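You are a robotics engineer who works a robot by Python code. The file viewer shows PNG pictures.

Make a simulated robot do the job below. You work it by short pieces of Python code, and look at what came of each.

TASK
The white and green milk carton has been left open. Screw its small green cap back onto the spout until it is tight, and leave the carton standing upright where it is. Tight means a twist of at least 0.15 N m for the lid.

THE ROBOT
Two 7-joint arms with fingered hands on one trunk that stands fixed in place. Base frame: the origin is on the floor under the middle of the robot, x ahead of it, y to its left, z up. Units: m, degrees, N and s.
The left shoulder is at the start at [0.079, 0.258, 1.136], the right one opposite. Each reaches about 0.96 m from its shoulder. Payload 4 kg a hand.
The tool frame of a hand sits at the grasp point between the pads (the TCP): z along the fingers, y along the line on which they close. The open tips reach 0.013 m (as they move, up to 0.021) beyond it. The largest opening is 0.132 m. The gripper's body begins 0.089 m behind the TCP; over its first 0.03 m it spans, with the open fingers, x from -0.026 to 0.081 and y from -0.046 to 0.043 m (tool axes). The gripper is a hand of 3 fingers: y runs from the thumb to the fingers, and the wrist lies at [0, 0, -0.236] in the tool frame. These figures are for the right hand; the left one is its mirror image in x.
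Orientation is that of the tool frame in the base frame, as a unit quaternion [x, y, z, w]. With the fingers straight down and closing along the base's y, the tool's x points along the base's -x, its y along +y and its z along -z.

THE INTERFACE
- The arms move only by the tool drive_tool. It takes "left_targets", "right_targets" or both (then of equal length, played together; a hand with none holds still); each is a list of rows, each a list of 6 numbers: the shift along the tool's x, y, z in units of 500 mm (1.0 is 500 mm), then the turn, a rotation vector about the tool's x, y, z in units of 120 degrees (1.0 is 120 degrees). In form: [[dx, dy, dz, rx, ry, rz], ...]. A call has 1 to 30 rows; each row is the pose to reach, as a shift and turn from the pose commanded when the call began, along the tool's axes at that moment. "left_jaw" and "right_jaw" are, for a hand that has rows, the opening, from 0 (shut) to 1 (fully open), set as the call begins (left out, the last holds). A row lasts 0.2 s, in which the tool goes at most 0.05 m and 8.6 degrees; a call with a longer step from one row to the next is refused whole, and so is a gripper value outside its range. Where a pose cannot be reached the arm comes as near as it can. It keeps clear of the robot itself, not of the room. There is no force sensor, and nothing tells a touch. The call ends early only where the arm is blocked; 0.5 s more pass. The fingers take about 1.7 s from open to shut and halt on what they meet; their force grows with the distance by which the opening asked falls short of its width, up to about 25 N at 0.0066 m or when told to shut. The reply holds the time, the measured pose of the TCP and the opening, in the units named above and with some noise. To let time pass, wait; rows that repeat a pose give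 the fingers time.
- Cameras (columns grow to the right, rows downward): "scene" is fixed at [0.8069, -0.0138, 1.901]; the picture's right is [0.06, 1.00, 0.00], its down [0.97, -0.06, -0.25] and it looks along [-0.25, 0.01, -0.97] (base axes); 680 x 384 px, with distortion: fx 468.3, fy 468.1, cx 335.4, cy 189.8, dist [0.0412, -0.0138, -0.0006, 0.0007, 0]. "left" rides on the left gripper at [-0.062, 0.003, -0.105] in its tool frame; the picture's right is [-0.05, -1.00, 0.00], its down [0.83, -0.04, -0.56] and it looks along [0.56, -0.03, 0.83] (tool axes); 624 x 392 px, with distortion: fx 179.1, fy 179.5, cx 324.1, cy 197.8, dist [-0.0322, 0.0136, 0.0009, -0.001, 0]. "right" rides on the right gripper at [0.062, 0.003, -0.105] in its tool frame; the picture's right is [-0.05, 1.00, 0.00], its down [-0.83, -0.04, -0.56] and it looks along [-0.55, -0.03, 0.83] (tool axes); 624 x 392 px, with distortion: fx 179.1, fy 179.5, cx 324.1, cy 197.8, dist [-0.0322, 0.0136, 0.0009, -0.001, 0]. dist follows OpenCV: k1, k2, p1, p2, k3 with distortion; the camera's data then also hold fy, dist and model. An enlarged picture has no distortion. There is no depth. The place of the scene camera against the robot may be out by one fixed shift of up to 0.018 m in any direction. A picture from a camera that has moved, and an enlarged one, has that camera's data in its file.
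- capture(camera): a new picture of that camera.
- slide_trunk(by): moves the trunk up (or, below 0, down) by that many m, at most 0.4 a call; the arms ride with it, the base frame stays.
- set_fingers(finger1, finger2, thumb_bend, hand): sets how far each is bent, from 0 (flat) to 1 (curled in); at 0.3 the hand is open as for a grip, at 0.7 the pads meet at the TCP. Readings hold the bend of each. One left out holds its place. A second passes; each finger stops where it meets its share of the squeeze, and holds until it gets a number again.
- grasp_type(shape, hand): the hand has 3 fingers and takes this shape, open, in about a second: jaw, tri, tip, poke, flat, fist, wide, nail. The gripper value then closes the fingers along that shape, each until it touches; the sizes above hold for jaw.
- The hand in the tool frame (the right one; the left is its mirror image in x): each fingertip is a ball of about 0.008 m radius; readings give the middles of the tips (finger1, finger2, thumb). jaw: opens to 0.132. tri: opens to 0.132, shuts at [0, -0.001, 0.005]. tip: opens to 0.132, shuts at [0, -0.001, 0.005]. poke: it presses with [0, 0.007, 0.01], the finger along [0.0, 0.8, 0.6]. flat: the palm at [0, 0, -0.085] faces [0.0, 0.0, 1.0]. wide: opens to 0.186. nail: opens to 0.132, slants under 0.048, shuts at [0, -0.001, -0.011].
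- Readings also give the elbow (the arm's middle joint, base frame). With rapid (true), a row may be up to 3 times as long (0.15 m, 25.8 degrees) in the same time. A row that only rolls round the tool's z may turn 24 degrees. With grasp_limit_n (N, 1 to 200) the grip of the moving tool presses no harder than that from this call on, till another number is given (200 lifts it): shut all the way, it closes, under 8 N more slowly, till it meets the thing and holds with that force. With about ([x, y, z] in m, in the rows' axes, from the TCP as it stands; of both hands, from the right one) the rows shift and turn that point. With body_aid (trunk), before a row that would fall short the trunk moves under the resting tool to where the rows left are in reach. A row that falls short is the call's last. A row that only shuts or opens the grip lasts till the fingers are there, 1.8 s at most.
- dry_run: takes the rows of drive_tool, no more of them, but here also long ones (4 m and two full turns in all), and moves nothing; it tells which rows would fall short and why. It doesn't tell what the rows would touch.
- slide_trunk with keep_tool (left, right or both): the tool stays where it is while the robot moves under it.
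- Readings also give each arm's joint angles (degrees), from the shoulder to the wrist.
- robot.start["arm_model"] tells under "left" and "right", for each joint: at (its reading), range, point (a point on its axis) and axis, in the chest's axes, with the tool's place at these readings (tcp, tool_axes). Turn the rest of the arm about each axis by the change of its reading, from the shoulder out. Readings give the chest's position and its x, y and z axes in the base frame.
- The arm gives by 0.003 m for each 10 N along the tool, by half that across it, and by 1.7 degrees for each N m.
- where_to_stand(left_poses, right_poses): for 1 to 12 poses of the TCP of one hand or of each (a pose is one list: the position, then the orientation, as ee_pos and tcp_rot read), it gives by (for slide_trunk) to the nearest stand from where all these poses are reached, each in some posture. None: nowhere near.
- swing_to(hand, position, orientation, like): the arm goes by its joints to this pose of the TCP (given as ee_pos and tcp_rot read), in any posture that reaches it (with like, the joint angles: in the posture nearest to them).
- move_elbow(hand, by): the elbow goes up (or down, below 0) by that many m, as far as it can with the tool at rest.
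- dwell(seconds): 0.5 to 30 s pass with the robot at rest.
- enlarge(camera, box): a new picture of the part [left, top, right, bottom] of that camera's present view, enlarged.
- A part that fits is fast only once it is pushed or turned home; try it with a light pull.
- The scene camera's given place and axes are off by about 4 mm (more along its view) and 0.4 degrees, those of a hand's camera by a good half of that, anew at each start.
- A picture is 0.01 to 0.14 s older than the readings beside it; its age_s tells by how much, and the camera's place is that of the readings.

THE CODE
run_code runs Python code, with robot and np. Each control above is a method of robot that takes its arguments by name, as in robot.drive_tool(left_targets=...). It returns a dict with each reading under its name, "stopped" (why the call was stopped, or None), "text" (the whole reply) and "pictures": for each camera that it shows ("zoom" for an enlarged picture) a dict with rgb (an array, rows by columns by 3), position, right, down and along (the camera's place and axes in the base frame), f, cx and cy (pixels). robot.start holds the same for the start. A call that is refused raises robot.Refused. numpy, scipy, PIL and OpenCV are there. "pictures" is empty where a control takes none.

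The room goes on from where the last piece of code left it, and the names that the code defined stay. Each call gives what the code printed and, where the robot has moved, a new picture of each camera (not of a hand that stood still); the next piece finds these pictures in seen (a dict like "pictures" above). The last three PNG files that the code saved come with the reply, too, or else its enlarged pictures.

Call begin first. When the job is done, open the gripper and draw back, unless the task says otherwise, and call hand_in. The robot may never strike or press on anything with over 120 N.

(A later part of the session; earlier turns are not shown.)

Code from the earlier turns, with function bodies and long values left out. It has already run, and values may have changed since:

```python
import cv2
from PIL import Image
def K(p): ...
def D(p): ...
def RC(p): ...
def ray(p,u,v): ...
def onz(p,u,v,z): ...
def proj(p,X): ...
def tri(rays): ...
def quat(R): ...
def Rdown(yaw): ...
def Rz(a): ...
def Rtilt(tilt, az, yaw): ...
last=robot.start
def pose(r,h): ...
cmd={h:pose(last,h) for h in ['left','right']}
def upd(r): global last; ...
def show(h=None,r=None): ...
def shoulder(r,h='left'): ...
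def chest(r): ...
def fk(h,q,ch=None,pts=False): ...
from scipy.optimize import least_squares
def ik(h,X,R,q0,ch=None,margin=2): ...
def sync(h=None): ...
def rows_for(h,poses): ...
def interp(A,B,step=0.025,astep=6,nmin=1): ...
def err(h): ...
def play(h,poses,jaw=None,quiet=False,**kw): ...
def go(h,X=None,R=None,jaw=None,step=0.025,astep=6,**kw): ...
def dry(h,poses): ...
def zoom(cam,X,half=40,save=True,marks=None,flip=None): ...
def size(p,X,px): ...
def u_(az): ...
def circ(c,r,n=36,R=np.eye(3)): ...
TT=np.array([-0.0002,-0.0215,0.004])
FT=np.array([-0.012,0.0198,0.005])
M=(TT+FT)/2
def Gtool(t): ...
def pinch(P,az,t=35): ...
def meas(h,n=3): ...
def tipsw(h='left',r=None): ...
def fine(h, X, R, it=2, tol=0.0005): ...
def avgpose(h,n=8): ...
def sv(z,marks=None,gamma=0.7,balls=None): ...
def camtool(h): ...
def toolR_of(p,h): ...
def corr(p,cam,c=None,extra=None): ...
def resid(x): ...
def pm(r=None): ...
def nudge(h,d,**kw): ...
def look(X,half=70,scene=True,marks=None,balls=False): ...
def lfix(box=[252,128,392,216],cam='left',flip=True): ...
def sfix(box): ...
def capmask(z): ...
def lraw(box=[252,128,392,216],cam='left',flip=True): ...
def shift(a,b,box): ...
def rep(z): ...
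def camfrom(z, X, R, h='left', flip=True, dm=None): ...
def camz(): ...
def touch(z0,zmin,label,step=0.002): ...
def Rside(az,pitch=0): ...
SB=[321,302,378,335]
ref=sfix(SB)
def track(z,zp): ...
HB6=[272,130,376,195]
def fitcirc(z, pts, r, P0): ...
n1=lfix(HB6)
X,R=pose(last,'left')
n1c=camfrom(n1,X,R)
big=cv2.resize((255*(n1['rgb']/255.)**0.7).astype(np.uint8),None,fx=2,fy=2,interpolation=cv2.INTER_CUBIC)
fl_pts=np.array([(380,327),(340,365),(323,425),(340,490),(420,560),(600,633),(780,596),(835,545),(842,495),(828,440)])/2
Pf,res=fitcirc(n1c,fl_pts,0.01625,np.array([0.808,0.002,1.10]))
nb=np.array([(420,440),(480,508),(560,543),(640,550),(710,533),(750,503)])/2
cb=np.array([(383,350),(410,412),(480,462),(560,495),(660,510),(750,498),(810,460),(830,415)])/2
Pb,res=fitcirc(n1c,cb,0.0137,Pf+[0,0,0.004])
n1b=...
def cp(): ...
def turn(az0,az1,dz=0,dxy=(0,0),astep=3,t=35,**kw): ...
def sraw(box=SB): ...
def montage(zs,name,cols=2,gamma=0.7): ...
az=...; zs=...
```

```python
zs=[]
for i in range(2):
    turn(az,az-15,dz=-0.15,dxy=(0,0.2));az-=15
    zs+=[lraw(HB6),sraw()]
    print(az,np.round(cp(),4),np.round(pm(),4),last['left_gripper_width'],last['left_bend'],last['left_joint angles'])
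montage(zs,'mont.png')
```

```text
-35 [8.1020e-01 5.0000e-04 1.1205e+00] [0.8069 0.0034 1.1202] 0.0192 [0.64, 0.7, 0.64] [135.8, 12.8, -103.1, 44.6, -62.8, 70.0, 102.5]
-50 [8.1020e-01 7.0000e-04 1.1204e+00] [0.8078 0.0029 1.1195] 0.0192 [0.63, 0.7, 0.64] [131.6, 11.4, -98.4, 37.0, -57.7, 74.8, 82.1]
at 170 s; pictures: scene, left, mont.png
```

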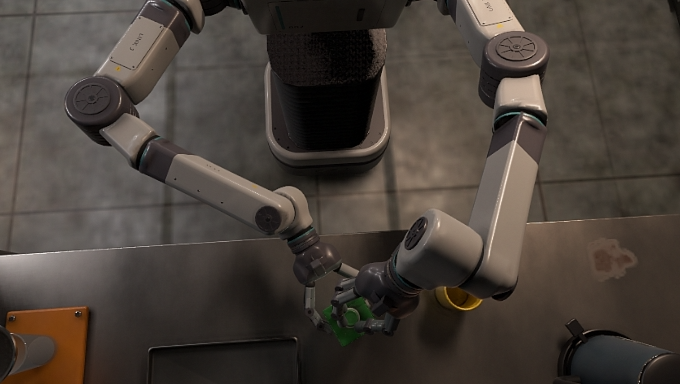

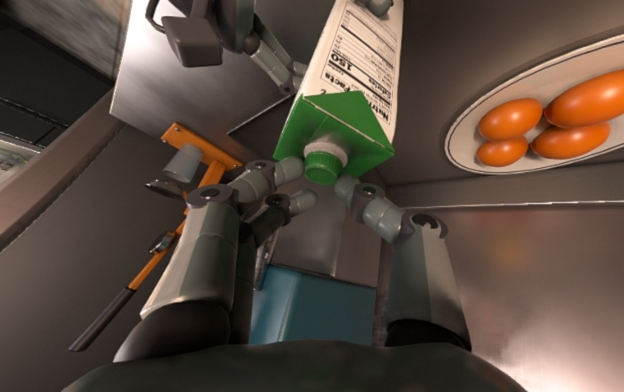

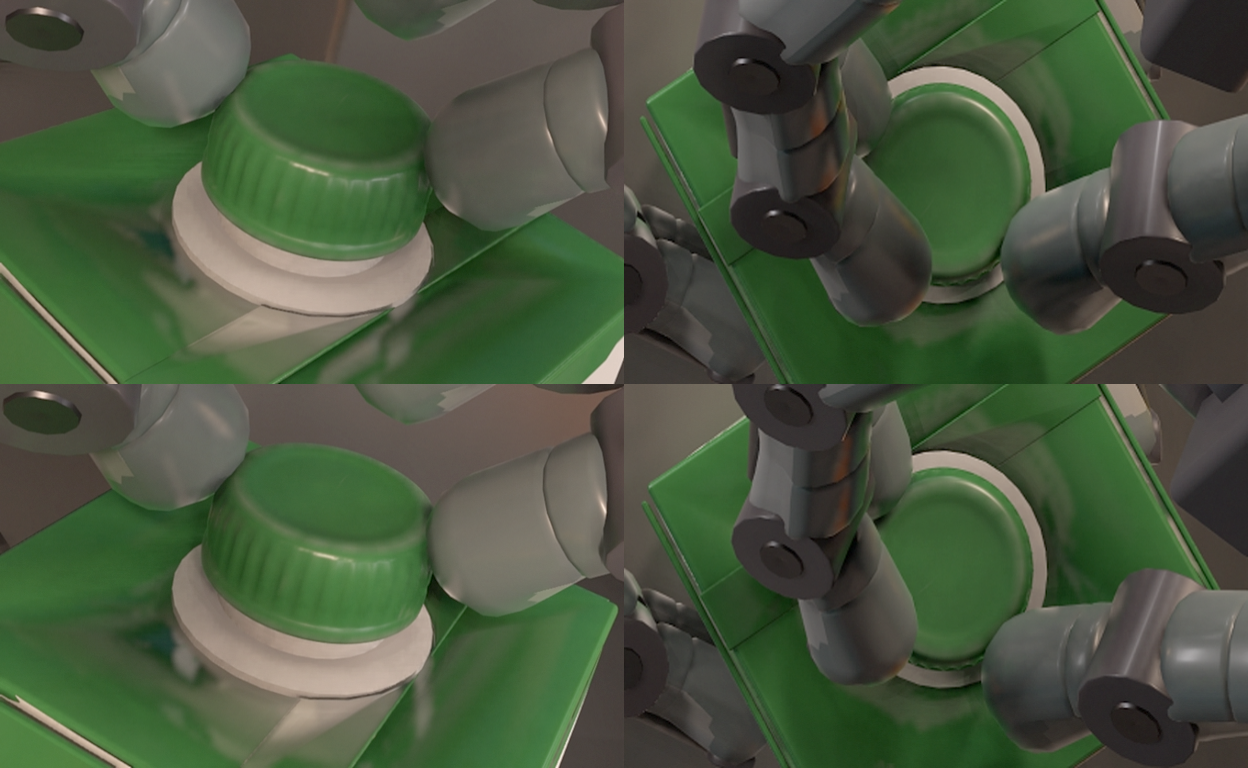

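```python
go('left',jaw=0.29,quiet=True);upd(robot.dwell(seconds=0.5))
zs=[lraw(HB6),sraw()]
nudge('left',[0,0,2.5],quiet=True)
turn(-50,10,astep=5);az=10
P0=np.array([0.8106,0.0005,1.1195])
go('left',*pinch(P0,10),step=0.002)
zs+=[lraw(HB6),sraw()]
print(pm())
montage(zs,'mont.png')
```

```text
left at [0.8118, 0.0037, 1.125] err [-1.   1.8 -1.7] [-0.07  0.31 -0.11] w 0.0388 q [142.2, -0.4, -116.2, 38.7, -72.5, 76.6, 151.2]
[0.8095358  0.00232539 1.11784694]
at 177 s; pictures: scene, left, mont.png
```

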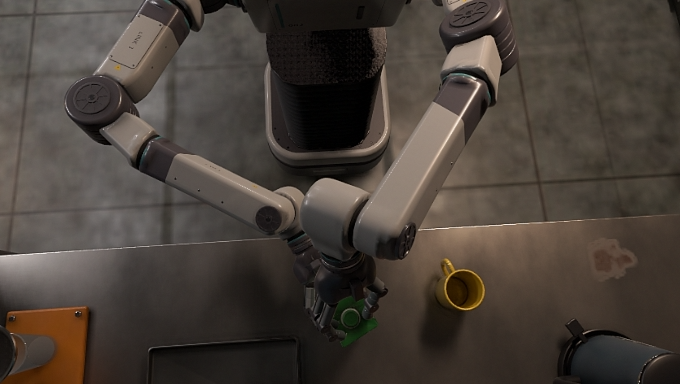

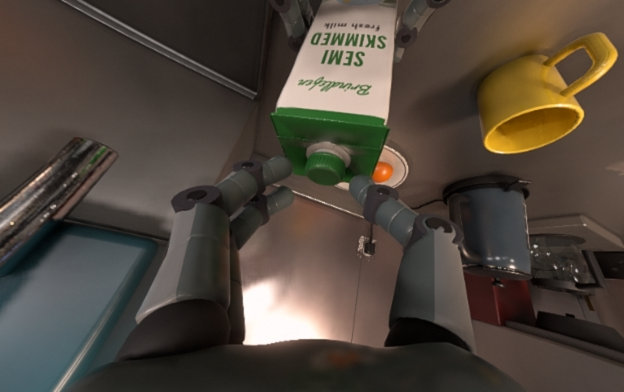

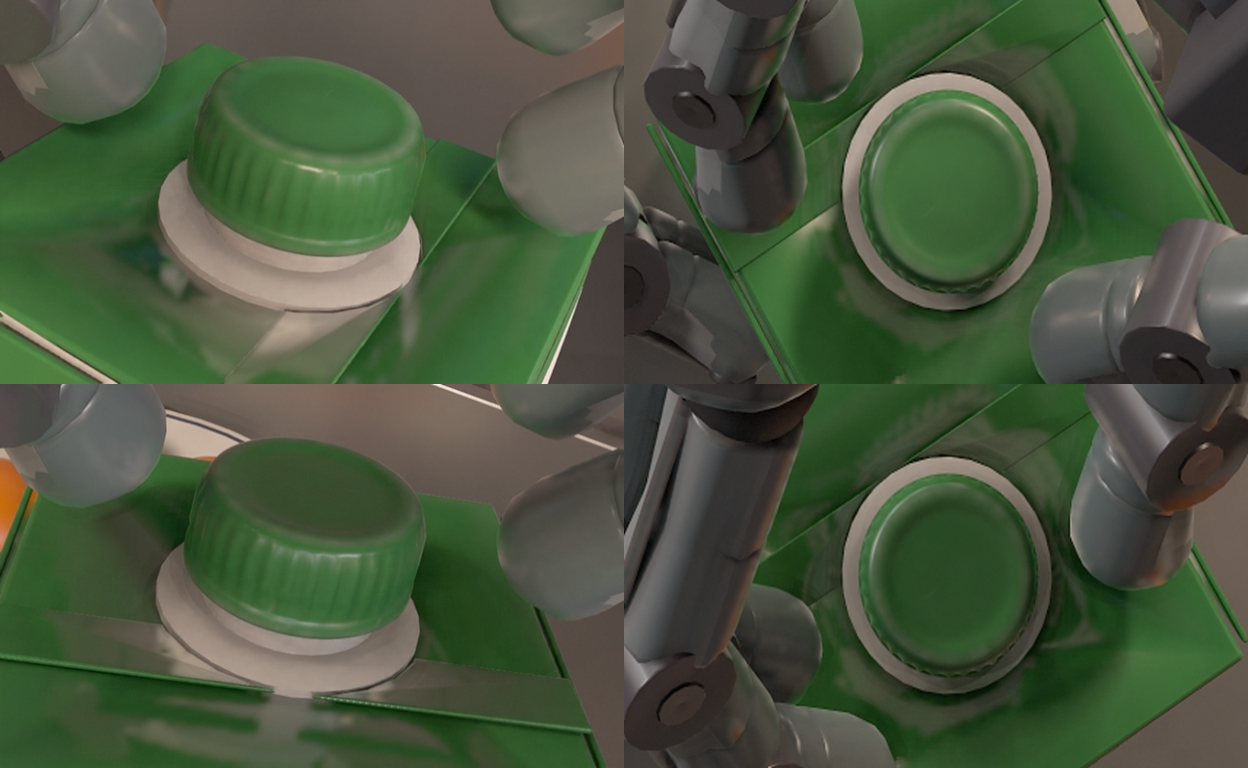

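```python
za=lraw(HB6)
nudge('left',[0,0,-2.5],step=0.0015,quiet=True)
zb=lraw(HB6);print('down',shift(za,zb,(150,170,430,320)),pm())
go('left',jaw=0.12,grasp_limit_n=10,quiet=True);upd(robot.dwell(seconds=0.5))
print(last['left_gripper_width'],last['left_bend'])
zs=[lraw(HB6),sraw()]
for a in [-20,-50]:
    turn(az,a,dz=-0.25,dxy=(0.4,0));az=a
    zs+=[lraw(HB6),sraw()]
    print(az,np.round(cp(),4),np.round(pm(),4),last['left_gripper_width'],last['left_bend'])
montage(zs,'mont.png')
```

```text
down (0, -27, 0.99) [8.09035799e-01 5.25386753e-04 1.11634694e+00]
0.0196 [0.63, 0.69, 0.63]
-20 [8.1100e-01 5.0000e-04 1.1168e+00] [0.8085 0.003  1.1155] 0.0193 [0.63, 0.7, 0.64]
-50 [8.1140e-01 5.0000e-04 1.1165e+00] [0.8102 0.0028 1.1153] 0.0193 [0.63, 0.7, 0.64]
at 184 s; pictures: scene, left, mont.png
```

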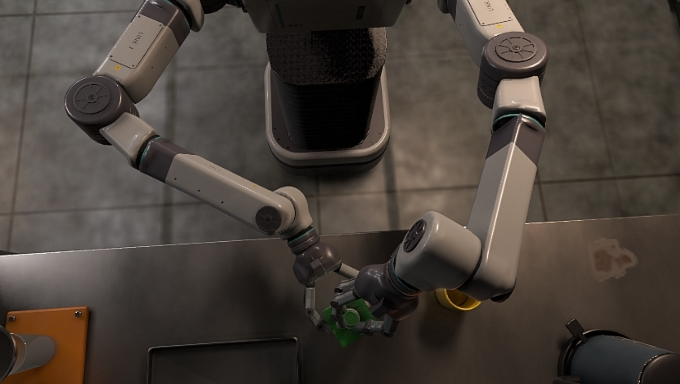

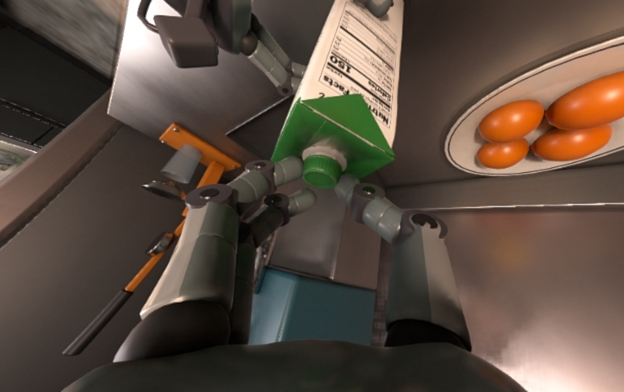

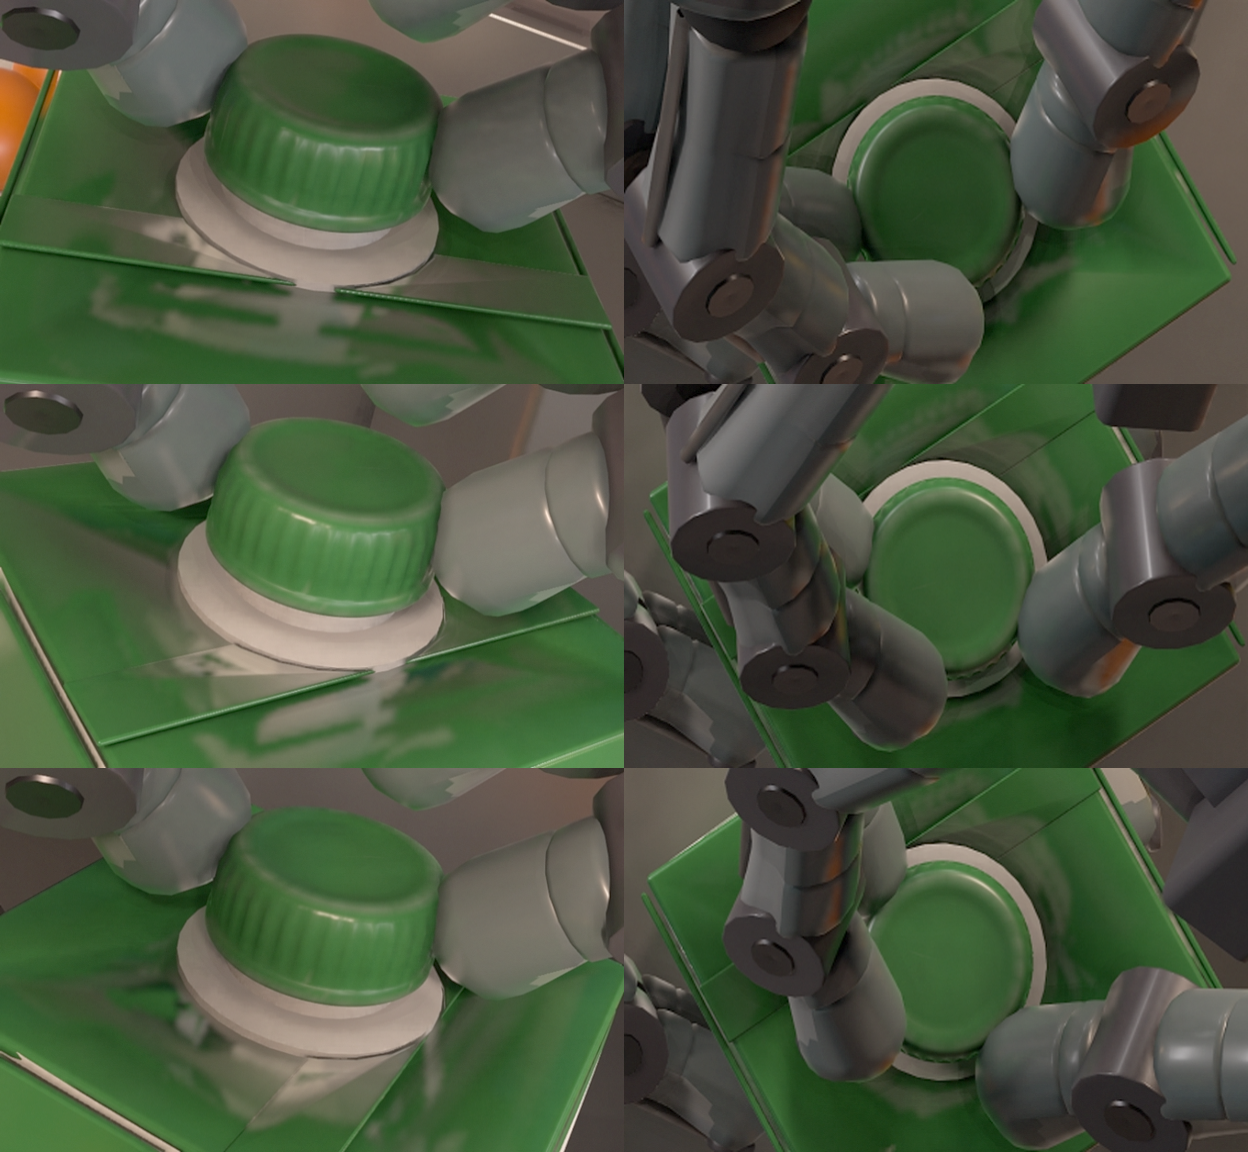

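```python
dd=(FT-TT)/np.linalg.norm(FT-TT)
M=M+0.0015*dd
def gap(z):
    im=cv2.GaussianBlur(z['rgb'].astype(np.float32),(0,0),1.0)
    w=(im[...,0]/(im[...,1]+1e-3))   # white ~1.1, green ~0.5
    out=[]
    for u in range(290,331,5):
        col=w[190:330,u]; i=np.argmax(col>0.85); out.append(190+i)
    return np.mean(out)
def regrip(z=1.1168,force=10,jaw=0.12,a0=10,P=None):
    global az
    go('left',jaw=0.29,quiet=True);upd(robot.dwell(seconds=0.5))
    nudge('left',[0,0,2.5],quiet=True)
    turn(az,a0,astep=5);az=a0
    go('left',*pinch([0.8106,0.0005,z] if P is None else P,a0),step=0.002,quiet=True)
    zf=[lraw(HB6),sraw()]
    go('left',jaw=jaw,grasp_limit_n=force,quiet=True);upd(robot.dwell(seconds=0.5))
    return zf
def stat():
    print(az,'pm',np.round(pm(),4),'w',last['left_gripper_width'],last['left_bend'],'L rot err',np.round(err('left')[1],2),'R rot err',np.round(err('right')[1],2))
zs=regrip();stat()
zs+=[lraw(HB6),sraw()]
turn(az,-50,dz=-0.5,dxy=(0.6,0));az=-50;stat()
zs+=[lraw(HB6),sraw()]
montage(zs,'mont.png')
```

```text
10 pm [0.8079 0.0018 1.1161] w 0.0214 [0.63, 0.66, 0.64] L rot err [ 0.16  0.25 -0.04] R rot err [-0.04  0.05  0.2 ]
-50 pm [8.0880e-01 7.0000e-04 1.1155e+00] w 0.0224 [0.63, 0.65, 0.63] L rot err [0.15 0.14 0.1 ] R rot err [-0.04  0.05  0.2 ]
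at 197 s; pictures: scene, left, mont.png
```

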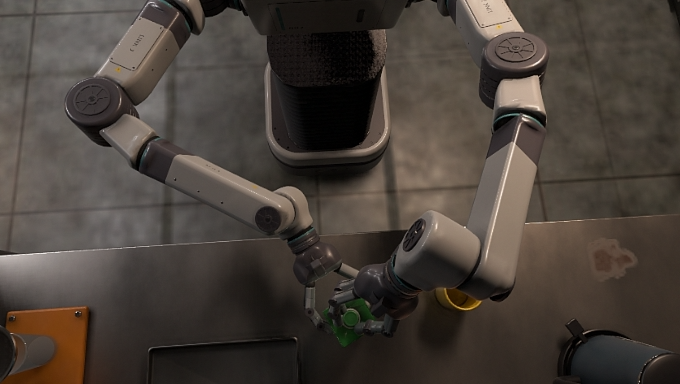

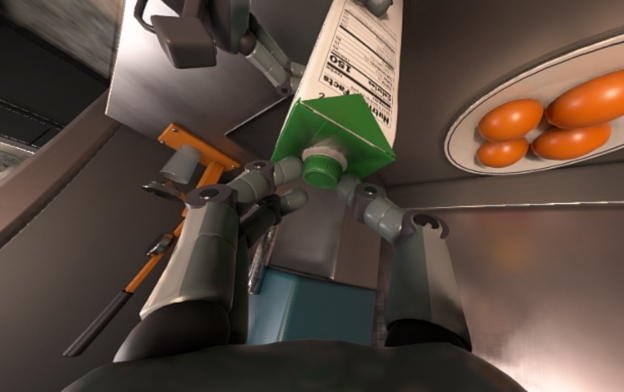

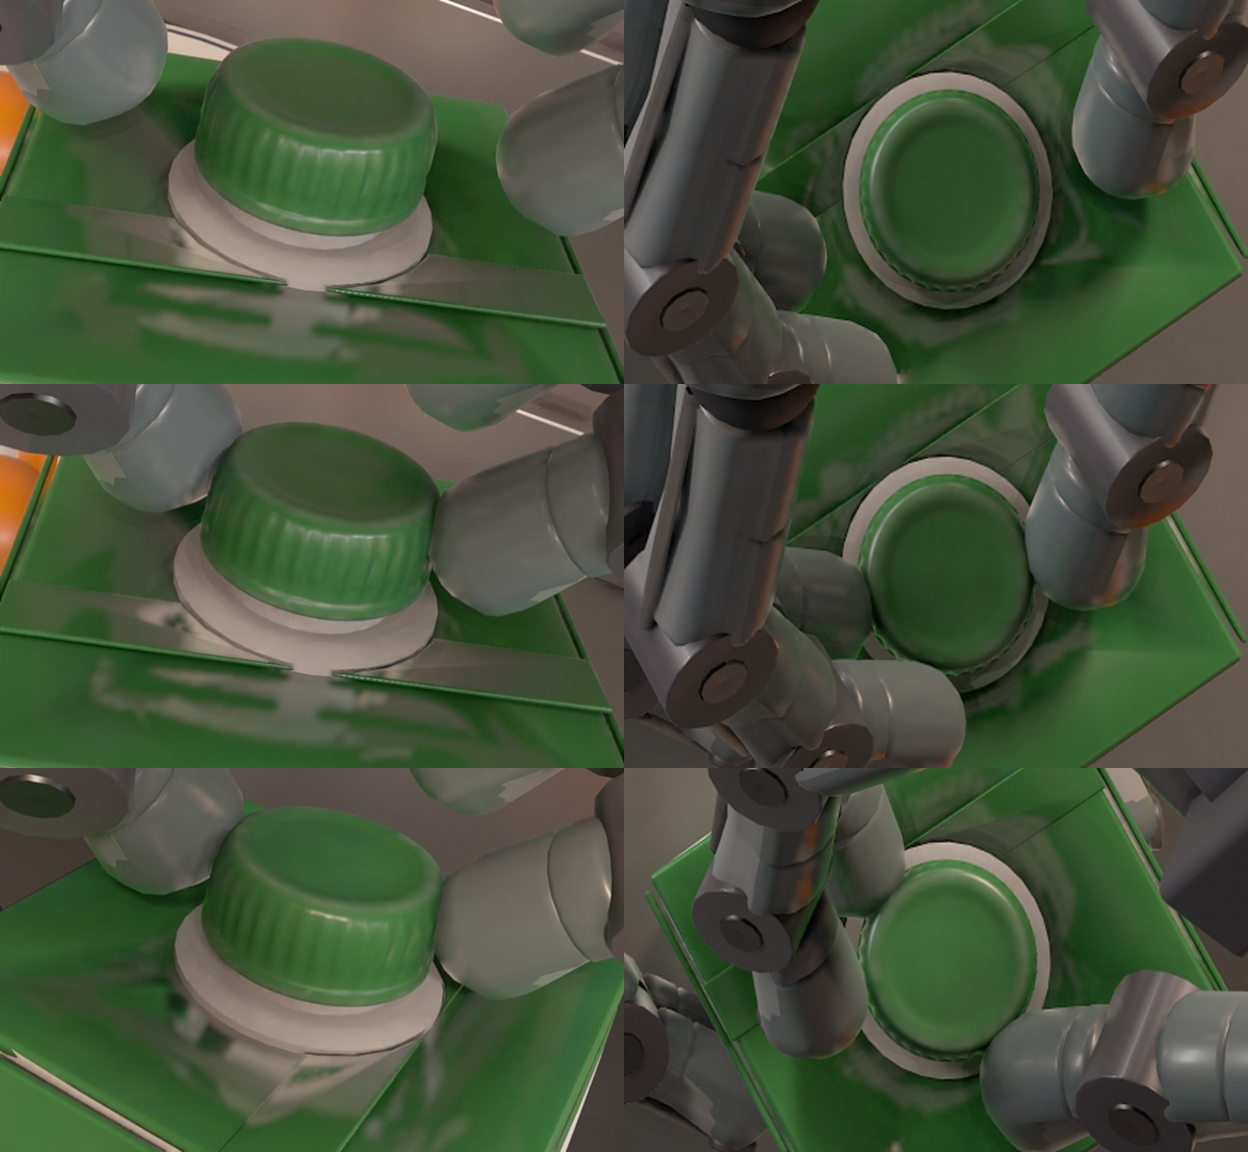

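```python
def ribs(z):
    # profile of rib brightness around the cap's front, by angle in the hand's frame
    im=z['rgb'].astype(np.float32);g=im[...,1]
    w=cv2.GaussianBlur(im[...,0]/(im[...,1]+1e-3),(0,0),1.0)
    pts=[]
    for u in range(245,385,10):
        col=w[170:330,u];i=np.argmax(col>0.85);pts.append((u,170+i))
    X,R=pinch([0,0,0],0);zc=camfrom(z,X,R)
    def f(P): return [(np.linalg.norm(onz(zc,u,v,P[2])[:2]-P[:2])-0.0137)*1000 for u,v in pts]+[P[0]*1000*0.5]
    s=least_squares(f,[0,0,-0.011],x_scale=0.001,loss='soft_l1',f_scale=0.2);P=s.x
    a=np.radians(np.arange(150,235,0.25));prof=0
    for h in np.linspace(0.0035,0.007,8):
        uv=proj(zc,P+np.c_[0.0135*np.cos(a),0.0135*np.sin(a),h+0*a]).astype(np.float32)
        prof=prof+cv2.remap(g,uv[None,:,0],uv[None,:,1],cv2.INTER_LINEAR)[0]
    from scipy.ndimage import gaussian_filter1d as gf
    prof=prof/gf(prof,24)-1
    return np.degrees(a),prof,P
a,p,P=ribs(zs[2]);print(P)
sp=[(per,abs(np.sum(p*np.hanning(len(a))*np.exp(2j*np.pi*a/per)))) for per in 360/np.arange(20,60)]
per=max(sp,key=lambda t:t[1])[0];print(360/per,per)
def phase(z):
    a,p,P=ribs(z);c=np.sum(p*np.hanning(len(a))*np.exp(2j*np.pi*a/per));return round(float(np.angle(c)/2/np.pi*per),2),round(float(abs(c)),1),round(P[2]*1000,2)
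print([phase(z) for z in zs[0::2]])
zs=regrip();stat()
print(phase(lraw(HB6)))
for a in [-3,-17,-34,-50]:
    turn(az,a,dz=-0.12,dxy=(0.15,0));az=a;z=lraw(HB6);print(phase(z),end=' ');stat()
zs+=[z,sraw()]
montage(zs,'mont.png')
```

```text
[ 2.19292117e-06  1.27513908e-04 -7.68677733e-03]
40.0 9.0
[(2.43, 3.3, np.float64(-7.86)), (1.85, 3.4, np.float64(-7.69)), (2.18, 3.0, np.float64(-7.74))]
10 pm [8.0730e-01 3.0000e-04 1.1164e+00] w 0.0209 [0.63, 0.68, 0.63] L rot err [ 0.01  0.44 -0.08] R rot err [-0.09  0.11 -0.13]
(0.77, 3.6, np.float64(-7.97))
(3.82, 3.0, np.float64(-7.48)) -3 pm [0.808  0.0019 1.1152] w 0.0191 [0.63, 0.7, 0.64] L rot err [-0.27  0.3   0.14] R rot err [-0.04  0.05  0.2 ]
(3.99, 2.2, np.float64(-7.64)) -17 pm [8.0830e-01 4.0000e-04 1.1154e+00] w 0.0189 [0.63, 0.7, 0.64] L rot err [0.14 0.28 0.29] R rot err [0.02 0.13 0.09]
(-3.61, 1.5, np.float64(-7.64)) -34 pm [0.8095 0.0021 1.1157] w 0.0188 [0.63, 0.7, 0.64] L rot err [0.03 0.35 0.08] R rot err [0.03 0.06 0.11]
(-2.5, 3.1, np.float64(-7.86)) -50 pm [0.8084 0.0014 1.1148] w 0.0187 [0.63, 0.7, 0.64] L rot err [-0.1   0.57  0.06] R rot err [-0.09  0.2   0.04]
at 212 s; pictures: scene, left, mont.png
```

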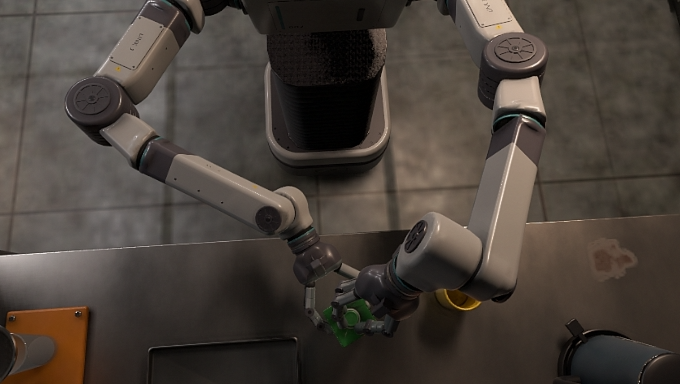

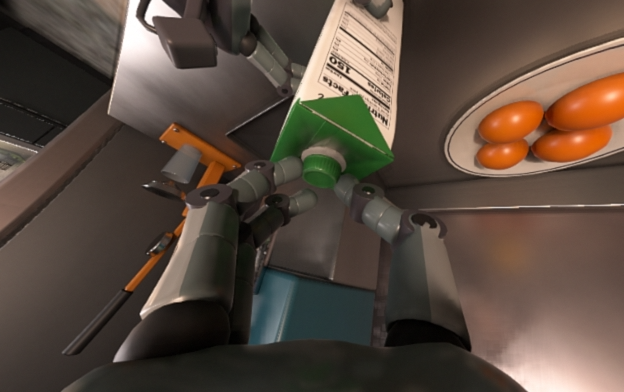

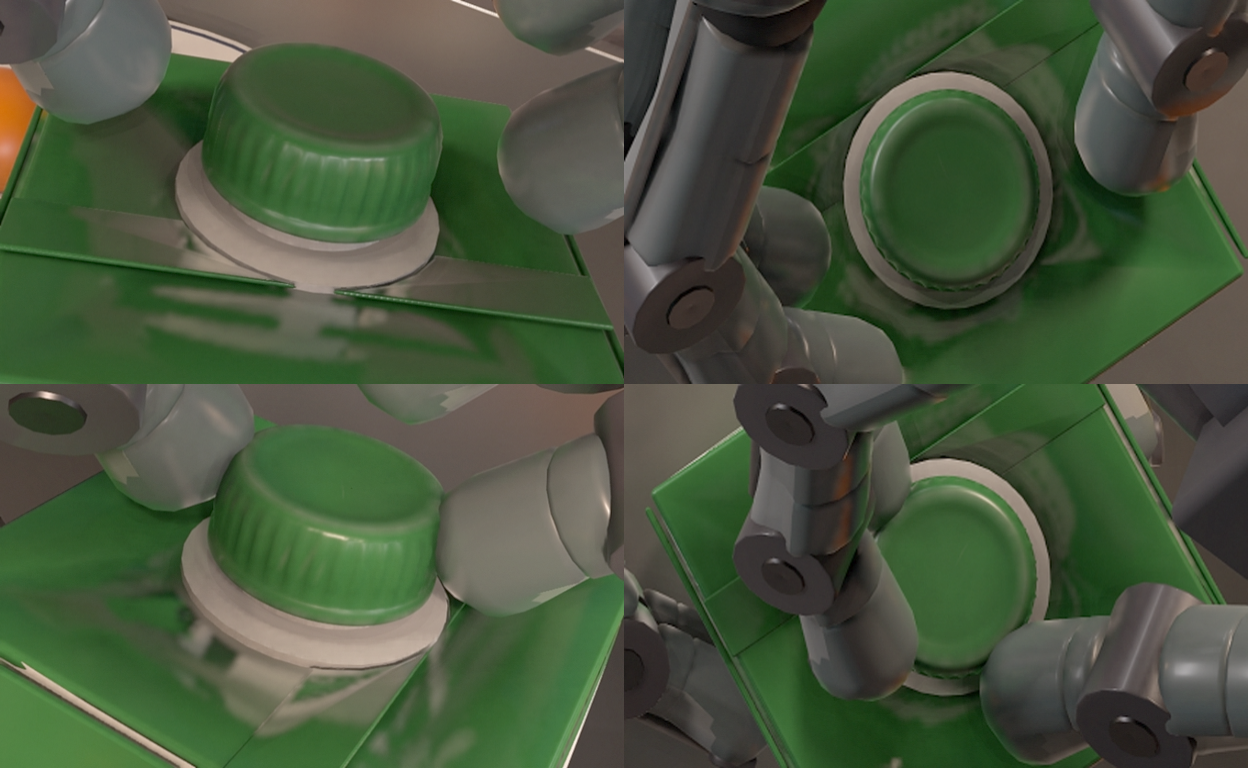

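```python
def stroke(step=4,a1=-50,verbose=True):
    global az
    out=[];z=lraw(HB6);p0=phase(z)[0];tot=0
    while az>a1+1e-6:
        a=max(a1,az-step);s_=az-a
        turn(az,a,dz=-0.5*s_/60,dxy=(0.6*s_/60,0),astep=2);az=a
        z=lraw(HB6);p,c,h=phase(z);d=(p-p0+3)%9-3;tot+=d;p0=p
        out.append((az,round(tot,1)))
        if verbose: print(az,'slip',round(tot,1),c,h,'w',last['left_gripper_width'],last['left_bend'],'Lz',round(err('left')[1][2],2),'Rz',round(err('right')[1][2],2))
    return z
zs=regrip(z=1.1163);stat()
z=stroke()
zs+=[z,sraw()]
montage(zs,'mont.png')
```

```text
10 pm [8.0850e-01 1.0000e-04 1.1151e+00] w 0.0192 [0.63, 0.69, 0.64] L rot err [0.28 0.41 0.24] R rot err [0.05 0.07 0.27]
6 slip 2.4 3.8 -7.39 w 0.0188 [0.63, 0.69, 0.64] Lz -0.04 Rz 0.27
2 slip 2.8 3.5 -7.58 w 0.0188 [0.63, 0.69, 0.64] Lz 0.22 Rz 0.18
-2 slip 3.1 3.0 -7.94 w 0.0187 [0.63, 0.69, 0.64] Lz 0.25 Rz 0.11
-6 slip 3.0 3.0 -7.7 w 0.0187 [0.63, 0.69, 0.64] Lz 0.04 Rz 0.18
-10 slip 3.4 2.9 -7.54 w 0.0189 [0.63, 0.69, 0.64] Lz 0.23 Rz 0.04
-14 slip 3.8 2.8 -7.72 w 0.0189 [0.63, 0.69, 0.64] Lz 0.07 Rz 0.11
-18 slip 3.6 2.2 -8.14 w 0.0189 [0.63, 0.69, 0.64] Lz 0.09 Rz 0.11
-22 slip 4.4 1.8 -8.46 w 0.0188 [0.63, 0.7, 0.64] Lz -0.09 Rz 0.11
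-26 slip 4.8 1.8 -8.47 w 0.0185 [0.64, 0.7, 0.64] Lz 0.25 Rz 0.09
-30 slip 6.6 1.6 -8.52 w 0.0185 [0.64, 0.7, 0.64] Lz 0.24 Rz 0.03
-34 slip 8.7 1.6 -8.51 w 0.0187 [0.64, 0.7, 0.64] Lz 0.23 Rz 0.13
-38 slip 10.4 2.2 -8.49 w 0.0187 [0.63, 0.7, 0.64] Lz 0.23 Rz 0.11
-42 slip 12.5 3.0 -8.06 w 0.0189 [0.63, 0.7, 0.64] Lz 0.18 Rz 0.2
-46 slip 16.3 3.1 -8.7 w 0.0189 [0.63, 0.7, 0.64] Lz 0.03 Rz 0.13
-50 slip 19.0 2.6 -9.38 w 0.019 [0.63, 0.7, 0.64] Lz 0.24 Rz 0.2
at 231 s; pictures: scene, mont.png
```

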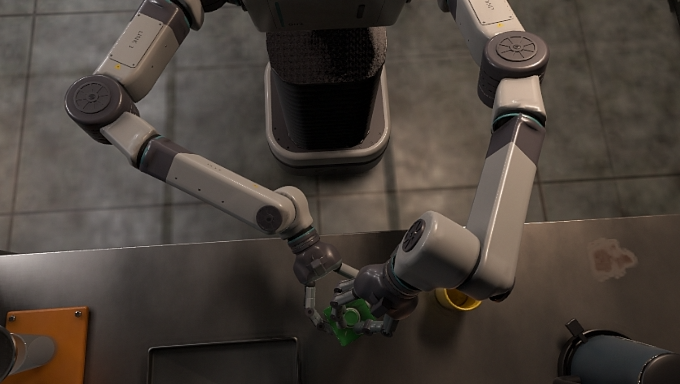

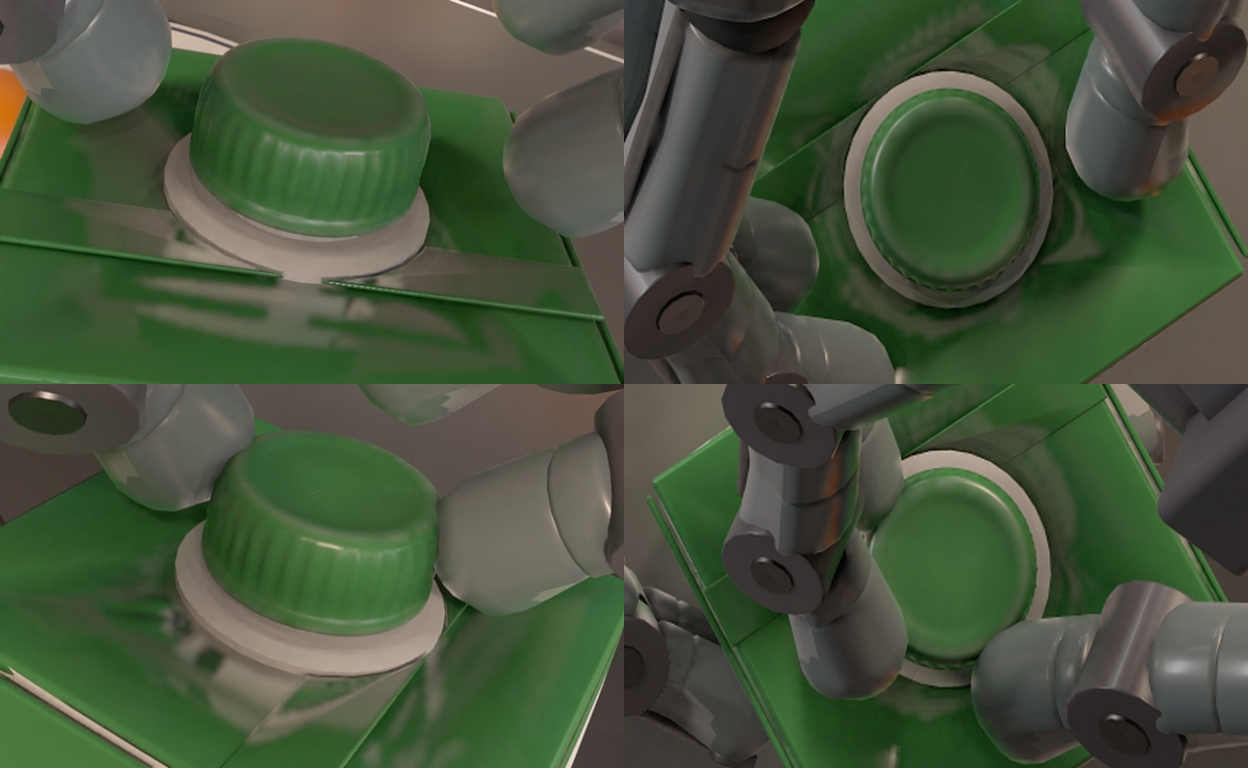

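```python
BOXES=[[0,0,208,130],[104,90,312,220],[416,40,624,170],[416,150,624,280],[220,230,428,360],[0,150,208,280]]
def snap(cam='left',boxes=BOXES): return [robot.enlarge(camera=cam,box=b)['pictures']['zoom'] for b in boxes]
def relrot(A,B,h='left',masks=None,dbg=None):
    X,R=pose(last,h);rows=[];rhs=[];vis=[]
    for a,b in zip(A,B):
        ga=cv2.GaussianBlur(cv2.cvtColor(a['rgb'],cv2.COLOR_RGB2GRAY),(0,0),1.0);gb=cv2.GaussianBlur(cv2.cvtColor(b['rgb'],cv2.COLOR_RGB2GRAY),(0,0),1.0)
        p=cv2.goodFeaturesToTrack(ga,80,0.02,14,blockSize=9)
        if p is None: continue
        q,st,e=cv2.calcOpticalFlowPyrLK(ga,gb,p,None,winSize=(31,31),maxLevel=2)
        p2,st2,e=cv2.calcOpticalFlowPyrLK(gb,ga,q,None,winSize=(31,31),maxLevel=2)
        for pp,qq,p3,s1 in zip(p[:,0],q[:,0],p2[:,0],st[:,0]):
            if not s1 or np.linalg.norm(p3-pp)>0.3: continue
            o,d=ray(a,*pp);_,d2=ray(a,*qq)
            dt=R.T@d
            # skip own fingers
            c=R.T@(o-X);ss=np.linspace(0.02,0.17,30);Pp=c+ss[:,None]*dt
            if np.any((abs(Pp[:,0])<0.032)&(abs(Pp[:,1])<0.085)&(Pp[:,2]<0.025)&(Pp[:,2]>-0.12)): continue
            if d[2]<-0.02:
                s=(0.877-o[2])/d[2];P=o+s*d
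                if P[0]<0.63: s=-o[2]/d[2]
                elif P[0]>1.25: s=(1.25-o[0])/d[0]
            else: s=(1.25-o[0])/d[0] if d[0]>0.2 else 1.5
            # skip carton and the other hand
            ss=np.linspace(0.03,min(s,0.6),60);Pw=o+ss[:,None]*d
            if np.any((np.hypot(Pw[:,0]-0.808,Pw[:,1]-0.001)<0.06)&(Pw[:,2]<1.125)): continue
            if np.any((np.hypot(Pw[:,0]-0.70,Pw[:,1]+0.055)<0.10)&(Pw[:,2]<1.09)&(Pw[:,2]>0.93)): continue
            Mx=np.eye(3)-np.outer(d,d);Sk=np.array([[0,-d[2],d[1]],[d[2],0,-d[0]],[-d[1],d[0],0]])
            rows.append(np.c_[Sk,-Mx/s]);rhs.append(d2-d)
    Am=np.array(rows);bm=np.array(rhs)
    s=least_squares(lambda x:((Am@(x/1000))-bm).ravel()*1000,np.zeros(6),loss='soft_l1',f_scale=0.3)
    return 'n',len(rows),'rot deg',np.round(np.degrees(s.x[:3]/1000),3),'cam shift mm',np.round(s.x[3:],2),'rms',round(float(np.median(abs(s.fun))),2)
A=snap();A2=snap();print('noise',relrot(A,A2))
qa=last['left_joint angles']
go('left',jaw=0.29,quiet=True);upd(robot.dwell(seconds=1))
B=snap();print('release',relrot(A,B));print(qa,last['left_joint angles']);stat()
montage([lraw(HB6),sraw()],'mont.png')
```

```text
noise ('n', 99, 'rot deg', array([0.009, 0.029, 0.006]), 'cam shift mm', array([ 0.16, -0.14,  0.15]), 'rms', 0.09)
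release ('n', 86, 'rot deg', array([ 0.027,  0.094, -0.132]), 'cam shift mm', array([0.54, 0.37, 0.13]), 'rms', 0.27)
[129.6, 11.2, -97.4, 37.0, -59.4, 74.1, 82.3] [129.5, 11.2, -97.4, 36.9, -59.3, 74.2, 82.1]
-50 pm [0.8077 0.0015 1.1148] w 0.0381 [0.59, 0.59, 0.58] L rot err [0.08 0.4  0.14] R rot err [-0.04  0.05  0.2 ]
at 233 s; pictures: scene, left, mont.png
```

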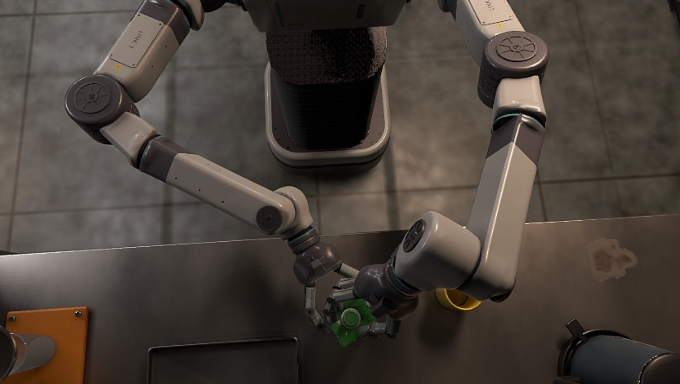

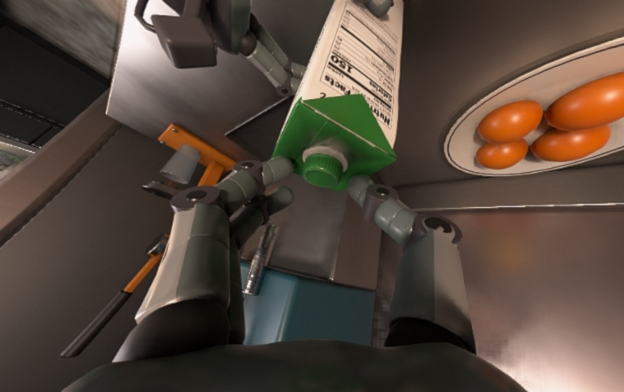

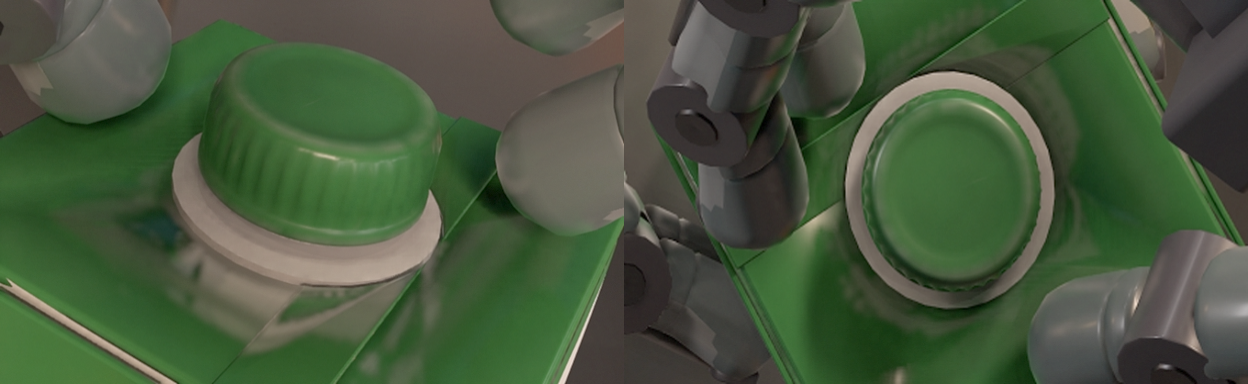

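```python
go('right',jaw=0.0,grasp_limit_n=20)
nudge('left',[0,0,2.5],quiet=True)
turn(az,5,astep=5);az=5
go('left',*pinch([0.8106,0.0005,1.1155],az),step=0.002,quiet=True,grasp_limit_n=25)
zs=[lraw(HB6),sraw()];print(phase(zs[0]))
upd(robot.set_fingers(finger1=0.72,finger2=0.58,thumb_bend=0.72,hand='left'))
upd(robot.dwell(seconds=1));stat();show('left')
zs+=[lraw(HB6),sraw()];print(phase(zs[2]))
montage(zs,'mont.png')
```

```text
right at [0.8028, -0.0011, 0.9666] err [ 0.4 -1.7  0. ] [-0.04  0.05  0.2 ] w 0.0615 q [112.6, 34.4, -93.6, 94.5, -150.4, 35.1, -20.8]
(2.9, 3.5, np.float64(-7.86))
5 pm [0.8075 0.002  1.1151] w 0.0232 [0.6, 0.57, 0.69] L rot err [ 0.07  0.27 -0.09] R rot err [ 0.24  0.19 -0.02]
left [0.8097, 0.0047, 1.1223] [0.939, 0.169, 0.296, 0.039] w 0.0232 bend [0.6, 0.57, 0.69] 
   tips [[-0.0121, 0.022, 0.0081], [0.0118, 0.0302, 0.0049], [-0.0007, -0.0138, 0.0056]] 
   q [141.0, 3.1, -112.8, 43.1, -74.9, 74.7, 148.1] elbow [0.3991, 0.2473, 1.2523]
t 240.1 stopped None
(1.21, 3.1, np.float64(-6.62))
at 240 s; pictures: scene, left, mont.png
```

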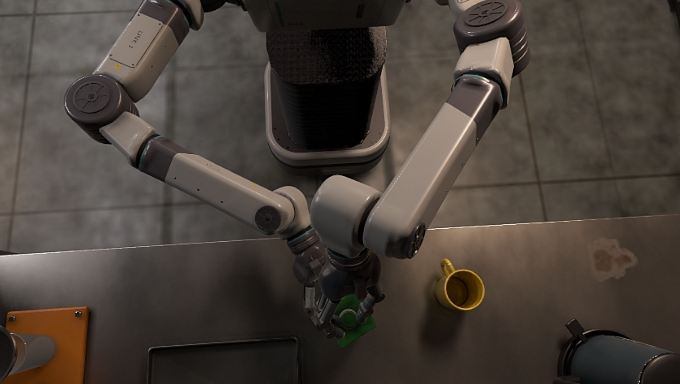

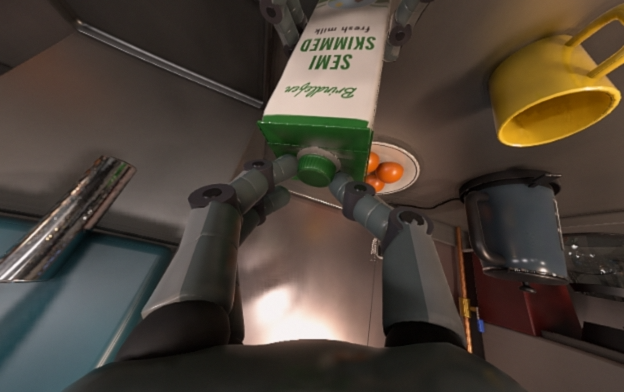

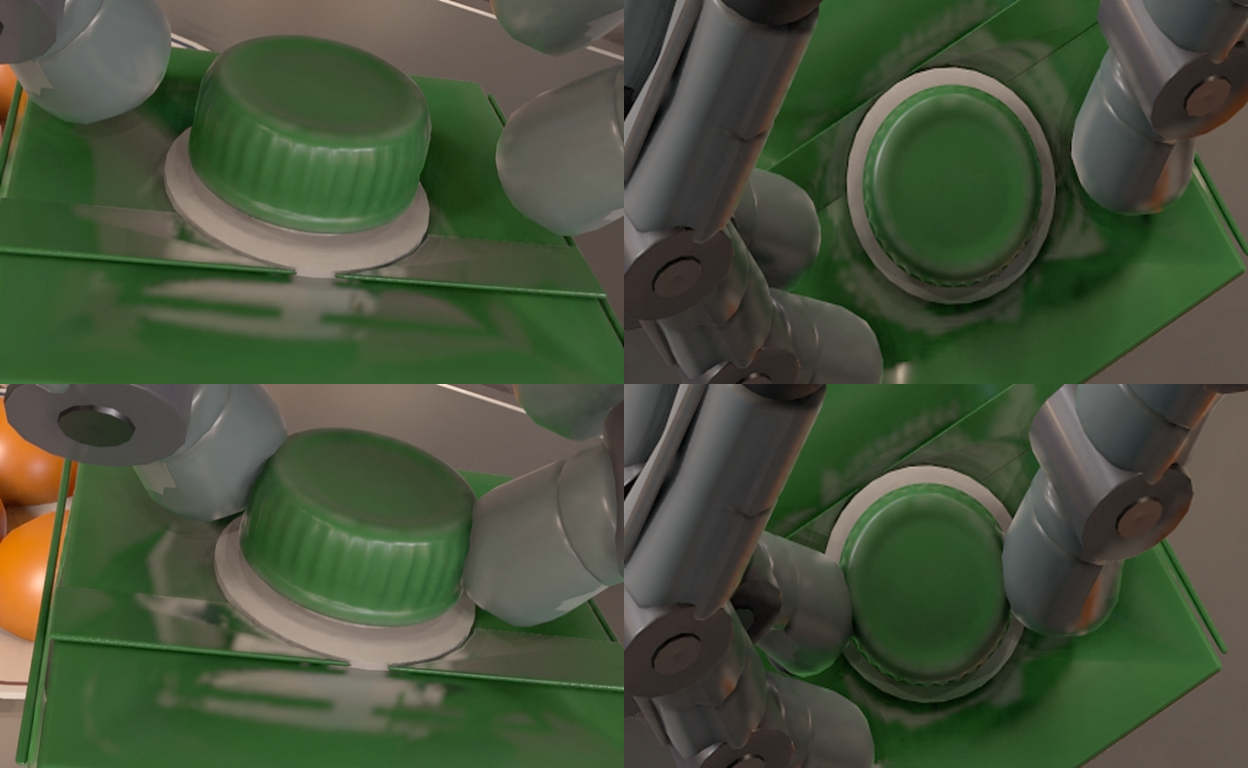

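```python
Pp=cp().copy()
M=M+np.array([0,0.0042,0])
Pp[2]=cp()[2]
go('left',*pinch(Pp,az),step=0.001)
zs=[lraw(HB6),sraw()];stat()
def ribs(z,du=35):
    im=z['rgb'].astype(np.float32);g=im[...,1]
    w=cv2.GaussianBlur(im[...,0]/(im[...,1]+1e-3),(0,0),1.0)
    pts=[]
    for u in range(245+du,385+du,10):
        col=w[170:330,u];i=np.argmax(col>0.85);pts.append((u,170+i))
    X,R=pinch([0,0,0],0);zc=camfrom(z,X,R)
    def f(P): return [(np.linalg.norm(onz(zc,u,v,P[2])[:2]-P[:2])-0.0137)*1000 for u,v in pts]+[P[0]*1000*0.5]
    s=least_squares(f,[0,0,-0.008],x_scale=0.001,loss='soft_l1',f_scale=0.2);P=s.x
    a=np.radians(np.arange(150,235,0.25));prof=0
    for h in np.linspace(0.0035,0.007,8):
        uv=proj(zc,P+np.c_[0.0135*np.cos(a),0.0135*np.sin(a),h+0*a]).astype(np.float32)
        prof=prof+cv2.remap(g,uv[None,:,0],uv[None,:,1],cv2.INTER_LINEAR)[0]
    from scipy.ndimage import gaussian_filter1d as gf
    prof=prof/gf(prof,24)-1
    return np.degrees(a),prof,P
def stroke(step=4,a1=-50):
    global az,tot
    z=lraw(HB6);p0=phase(z)[0]
    while az>a1+1e-6:
        a=max(a1,az-step);s_=az-a
        turn(az,a,dz=-0.2*s_/60,dxy=(0.6*s_/60,0),astep=2);az=a
        z=lraw(HB6);p,c,h=phase(z);d=(p-p0+3)%9-3;tot+=d;p0=p
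        print(az,'slip',round(tot,1),c,h,'w',last['left_gripper_width'],last['left_bend'],'Lz',round(err('left')[1][2],2),'Rz',round(err('right')[1][2],2))
    return z
tot=0
z=stroke(4,-15);zs+=[z,sraw()]
montage(zs,'mont.png')
```

```text
left at [0.8089, 0.0071, 1.1218] err [-2.7 -0.  -0.9] [-0.    0.28 -0.26] w 0.0232 q [141.2, 3.8, -112.8, 44.0, -75.0, 74.5, 148.3]
5 pm [8.0790e-01 5.0000e-04 1.1154e+00] w 0.0232 [0.6, 0.57, 0.69] L rot err [-0.    0.28 -0.26] R rot err [0.12 0.09 0.18]
1 slip 4.2 3.3 -8.55 w 0.0229 [0.6, 0.57, 0.7] Lz -0.08 Rz 0.11
-3 slip 6.3 2.7 -8.18 w 0.0229 [0.6, 0.57, 0.7] Lz 0.05 Rz -0.07
-7 slip 9.5 2.5 -7.51 w 0.0231 [0.6, 0.57, 0.7] Lz 0.39 Rz -0.15
-11 slip 13.8 2.5 -8.02 w 0.0228 [0.59, 0.57, 0.7] Lz 0.33 Rz -0.15
-15 slip 15.9 2.2 -8.35 w 0.0227 [0.59, 0.57, 0.7] Lz 0.29 Rz 0.11
at 245 s; pictures: scene, left, mont.png
```

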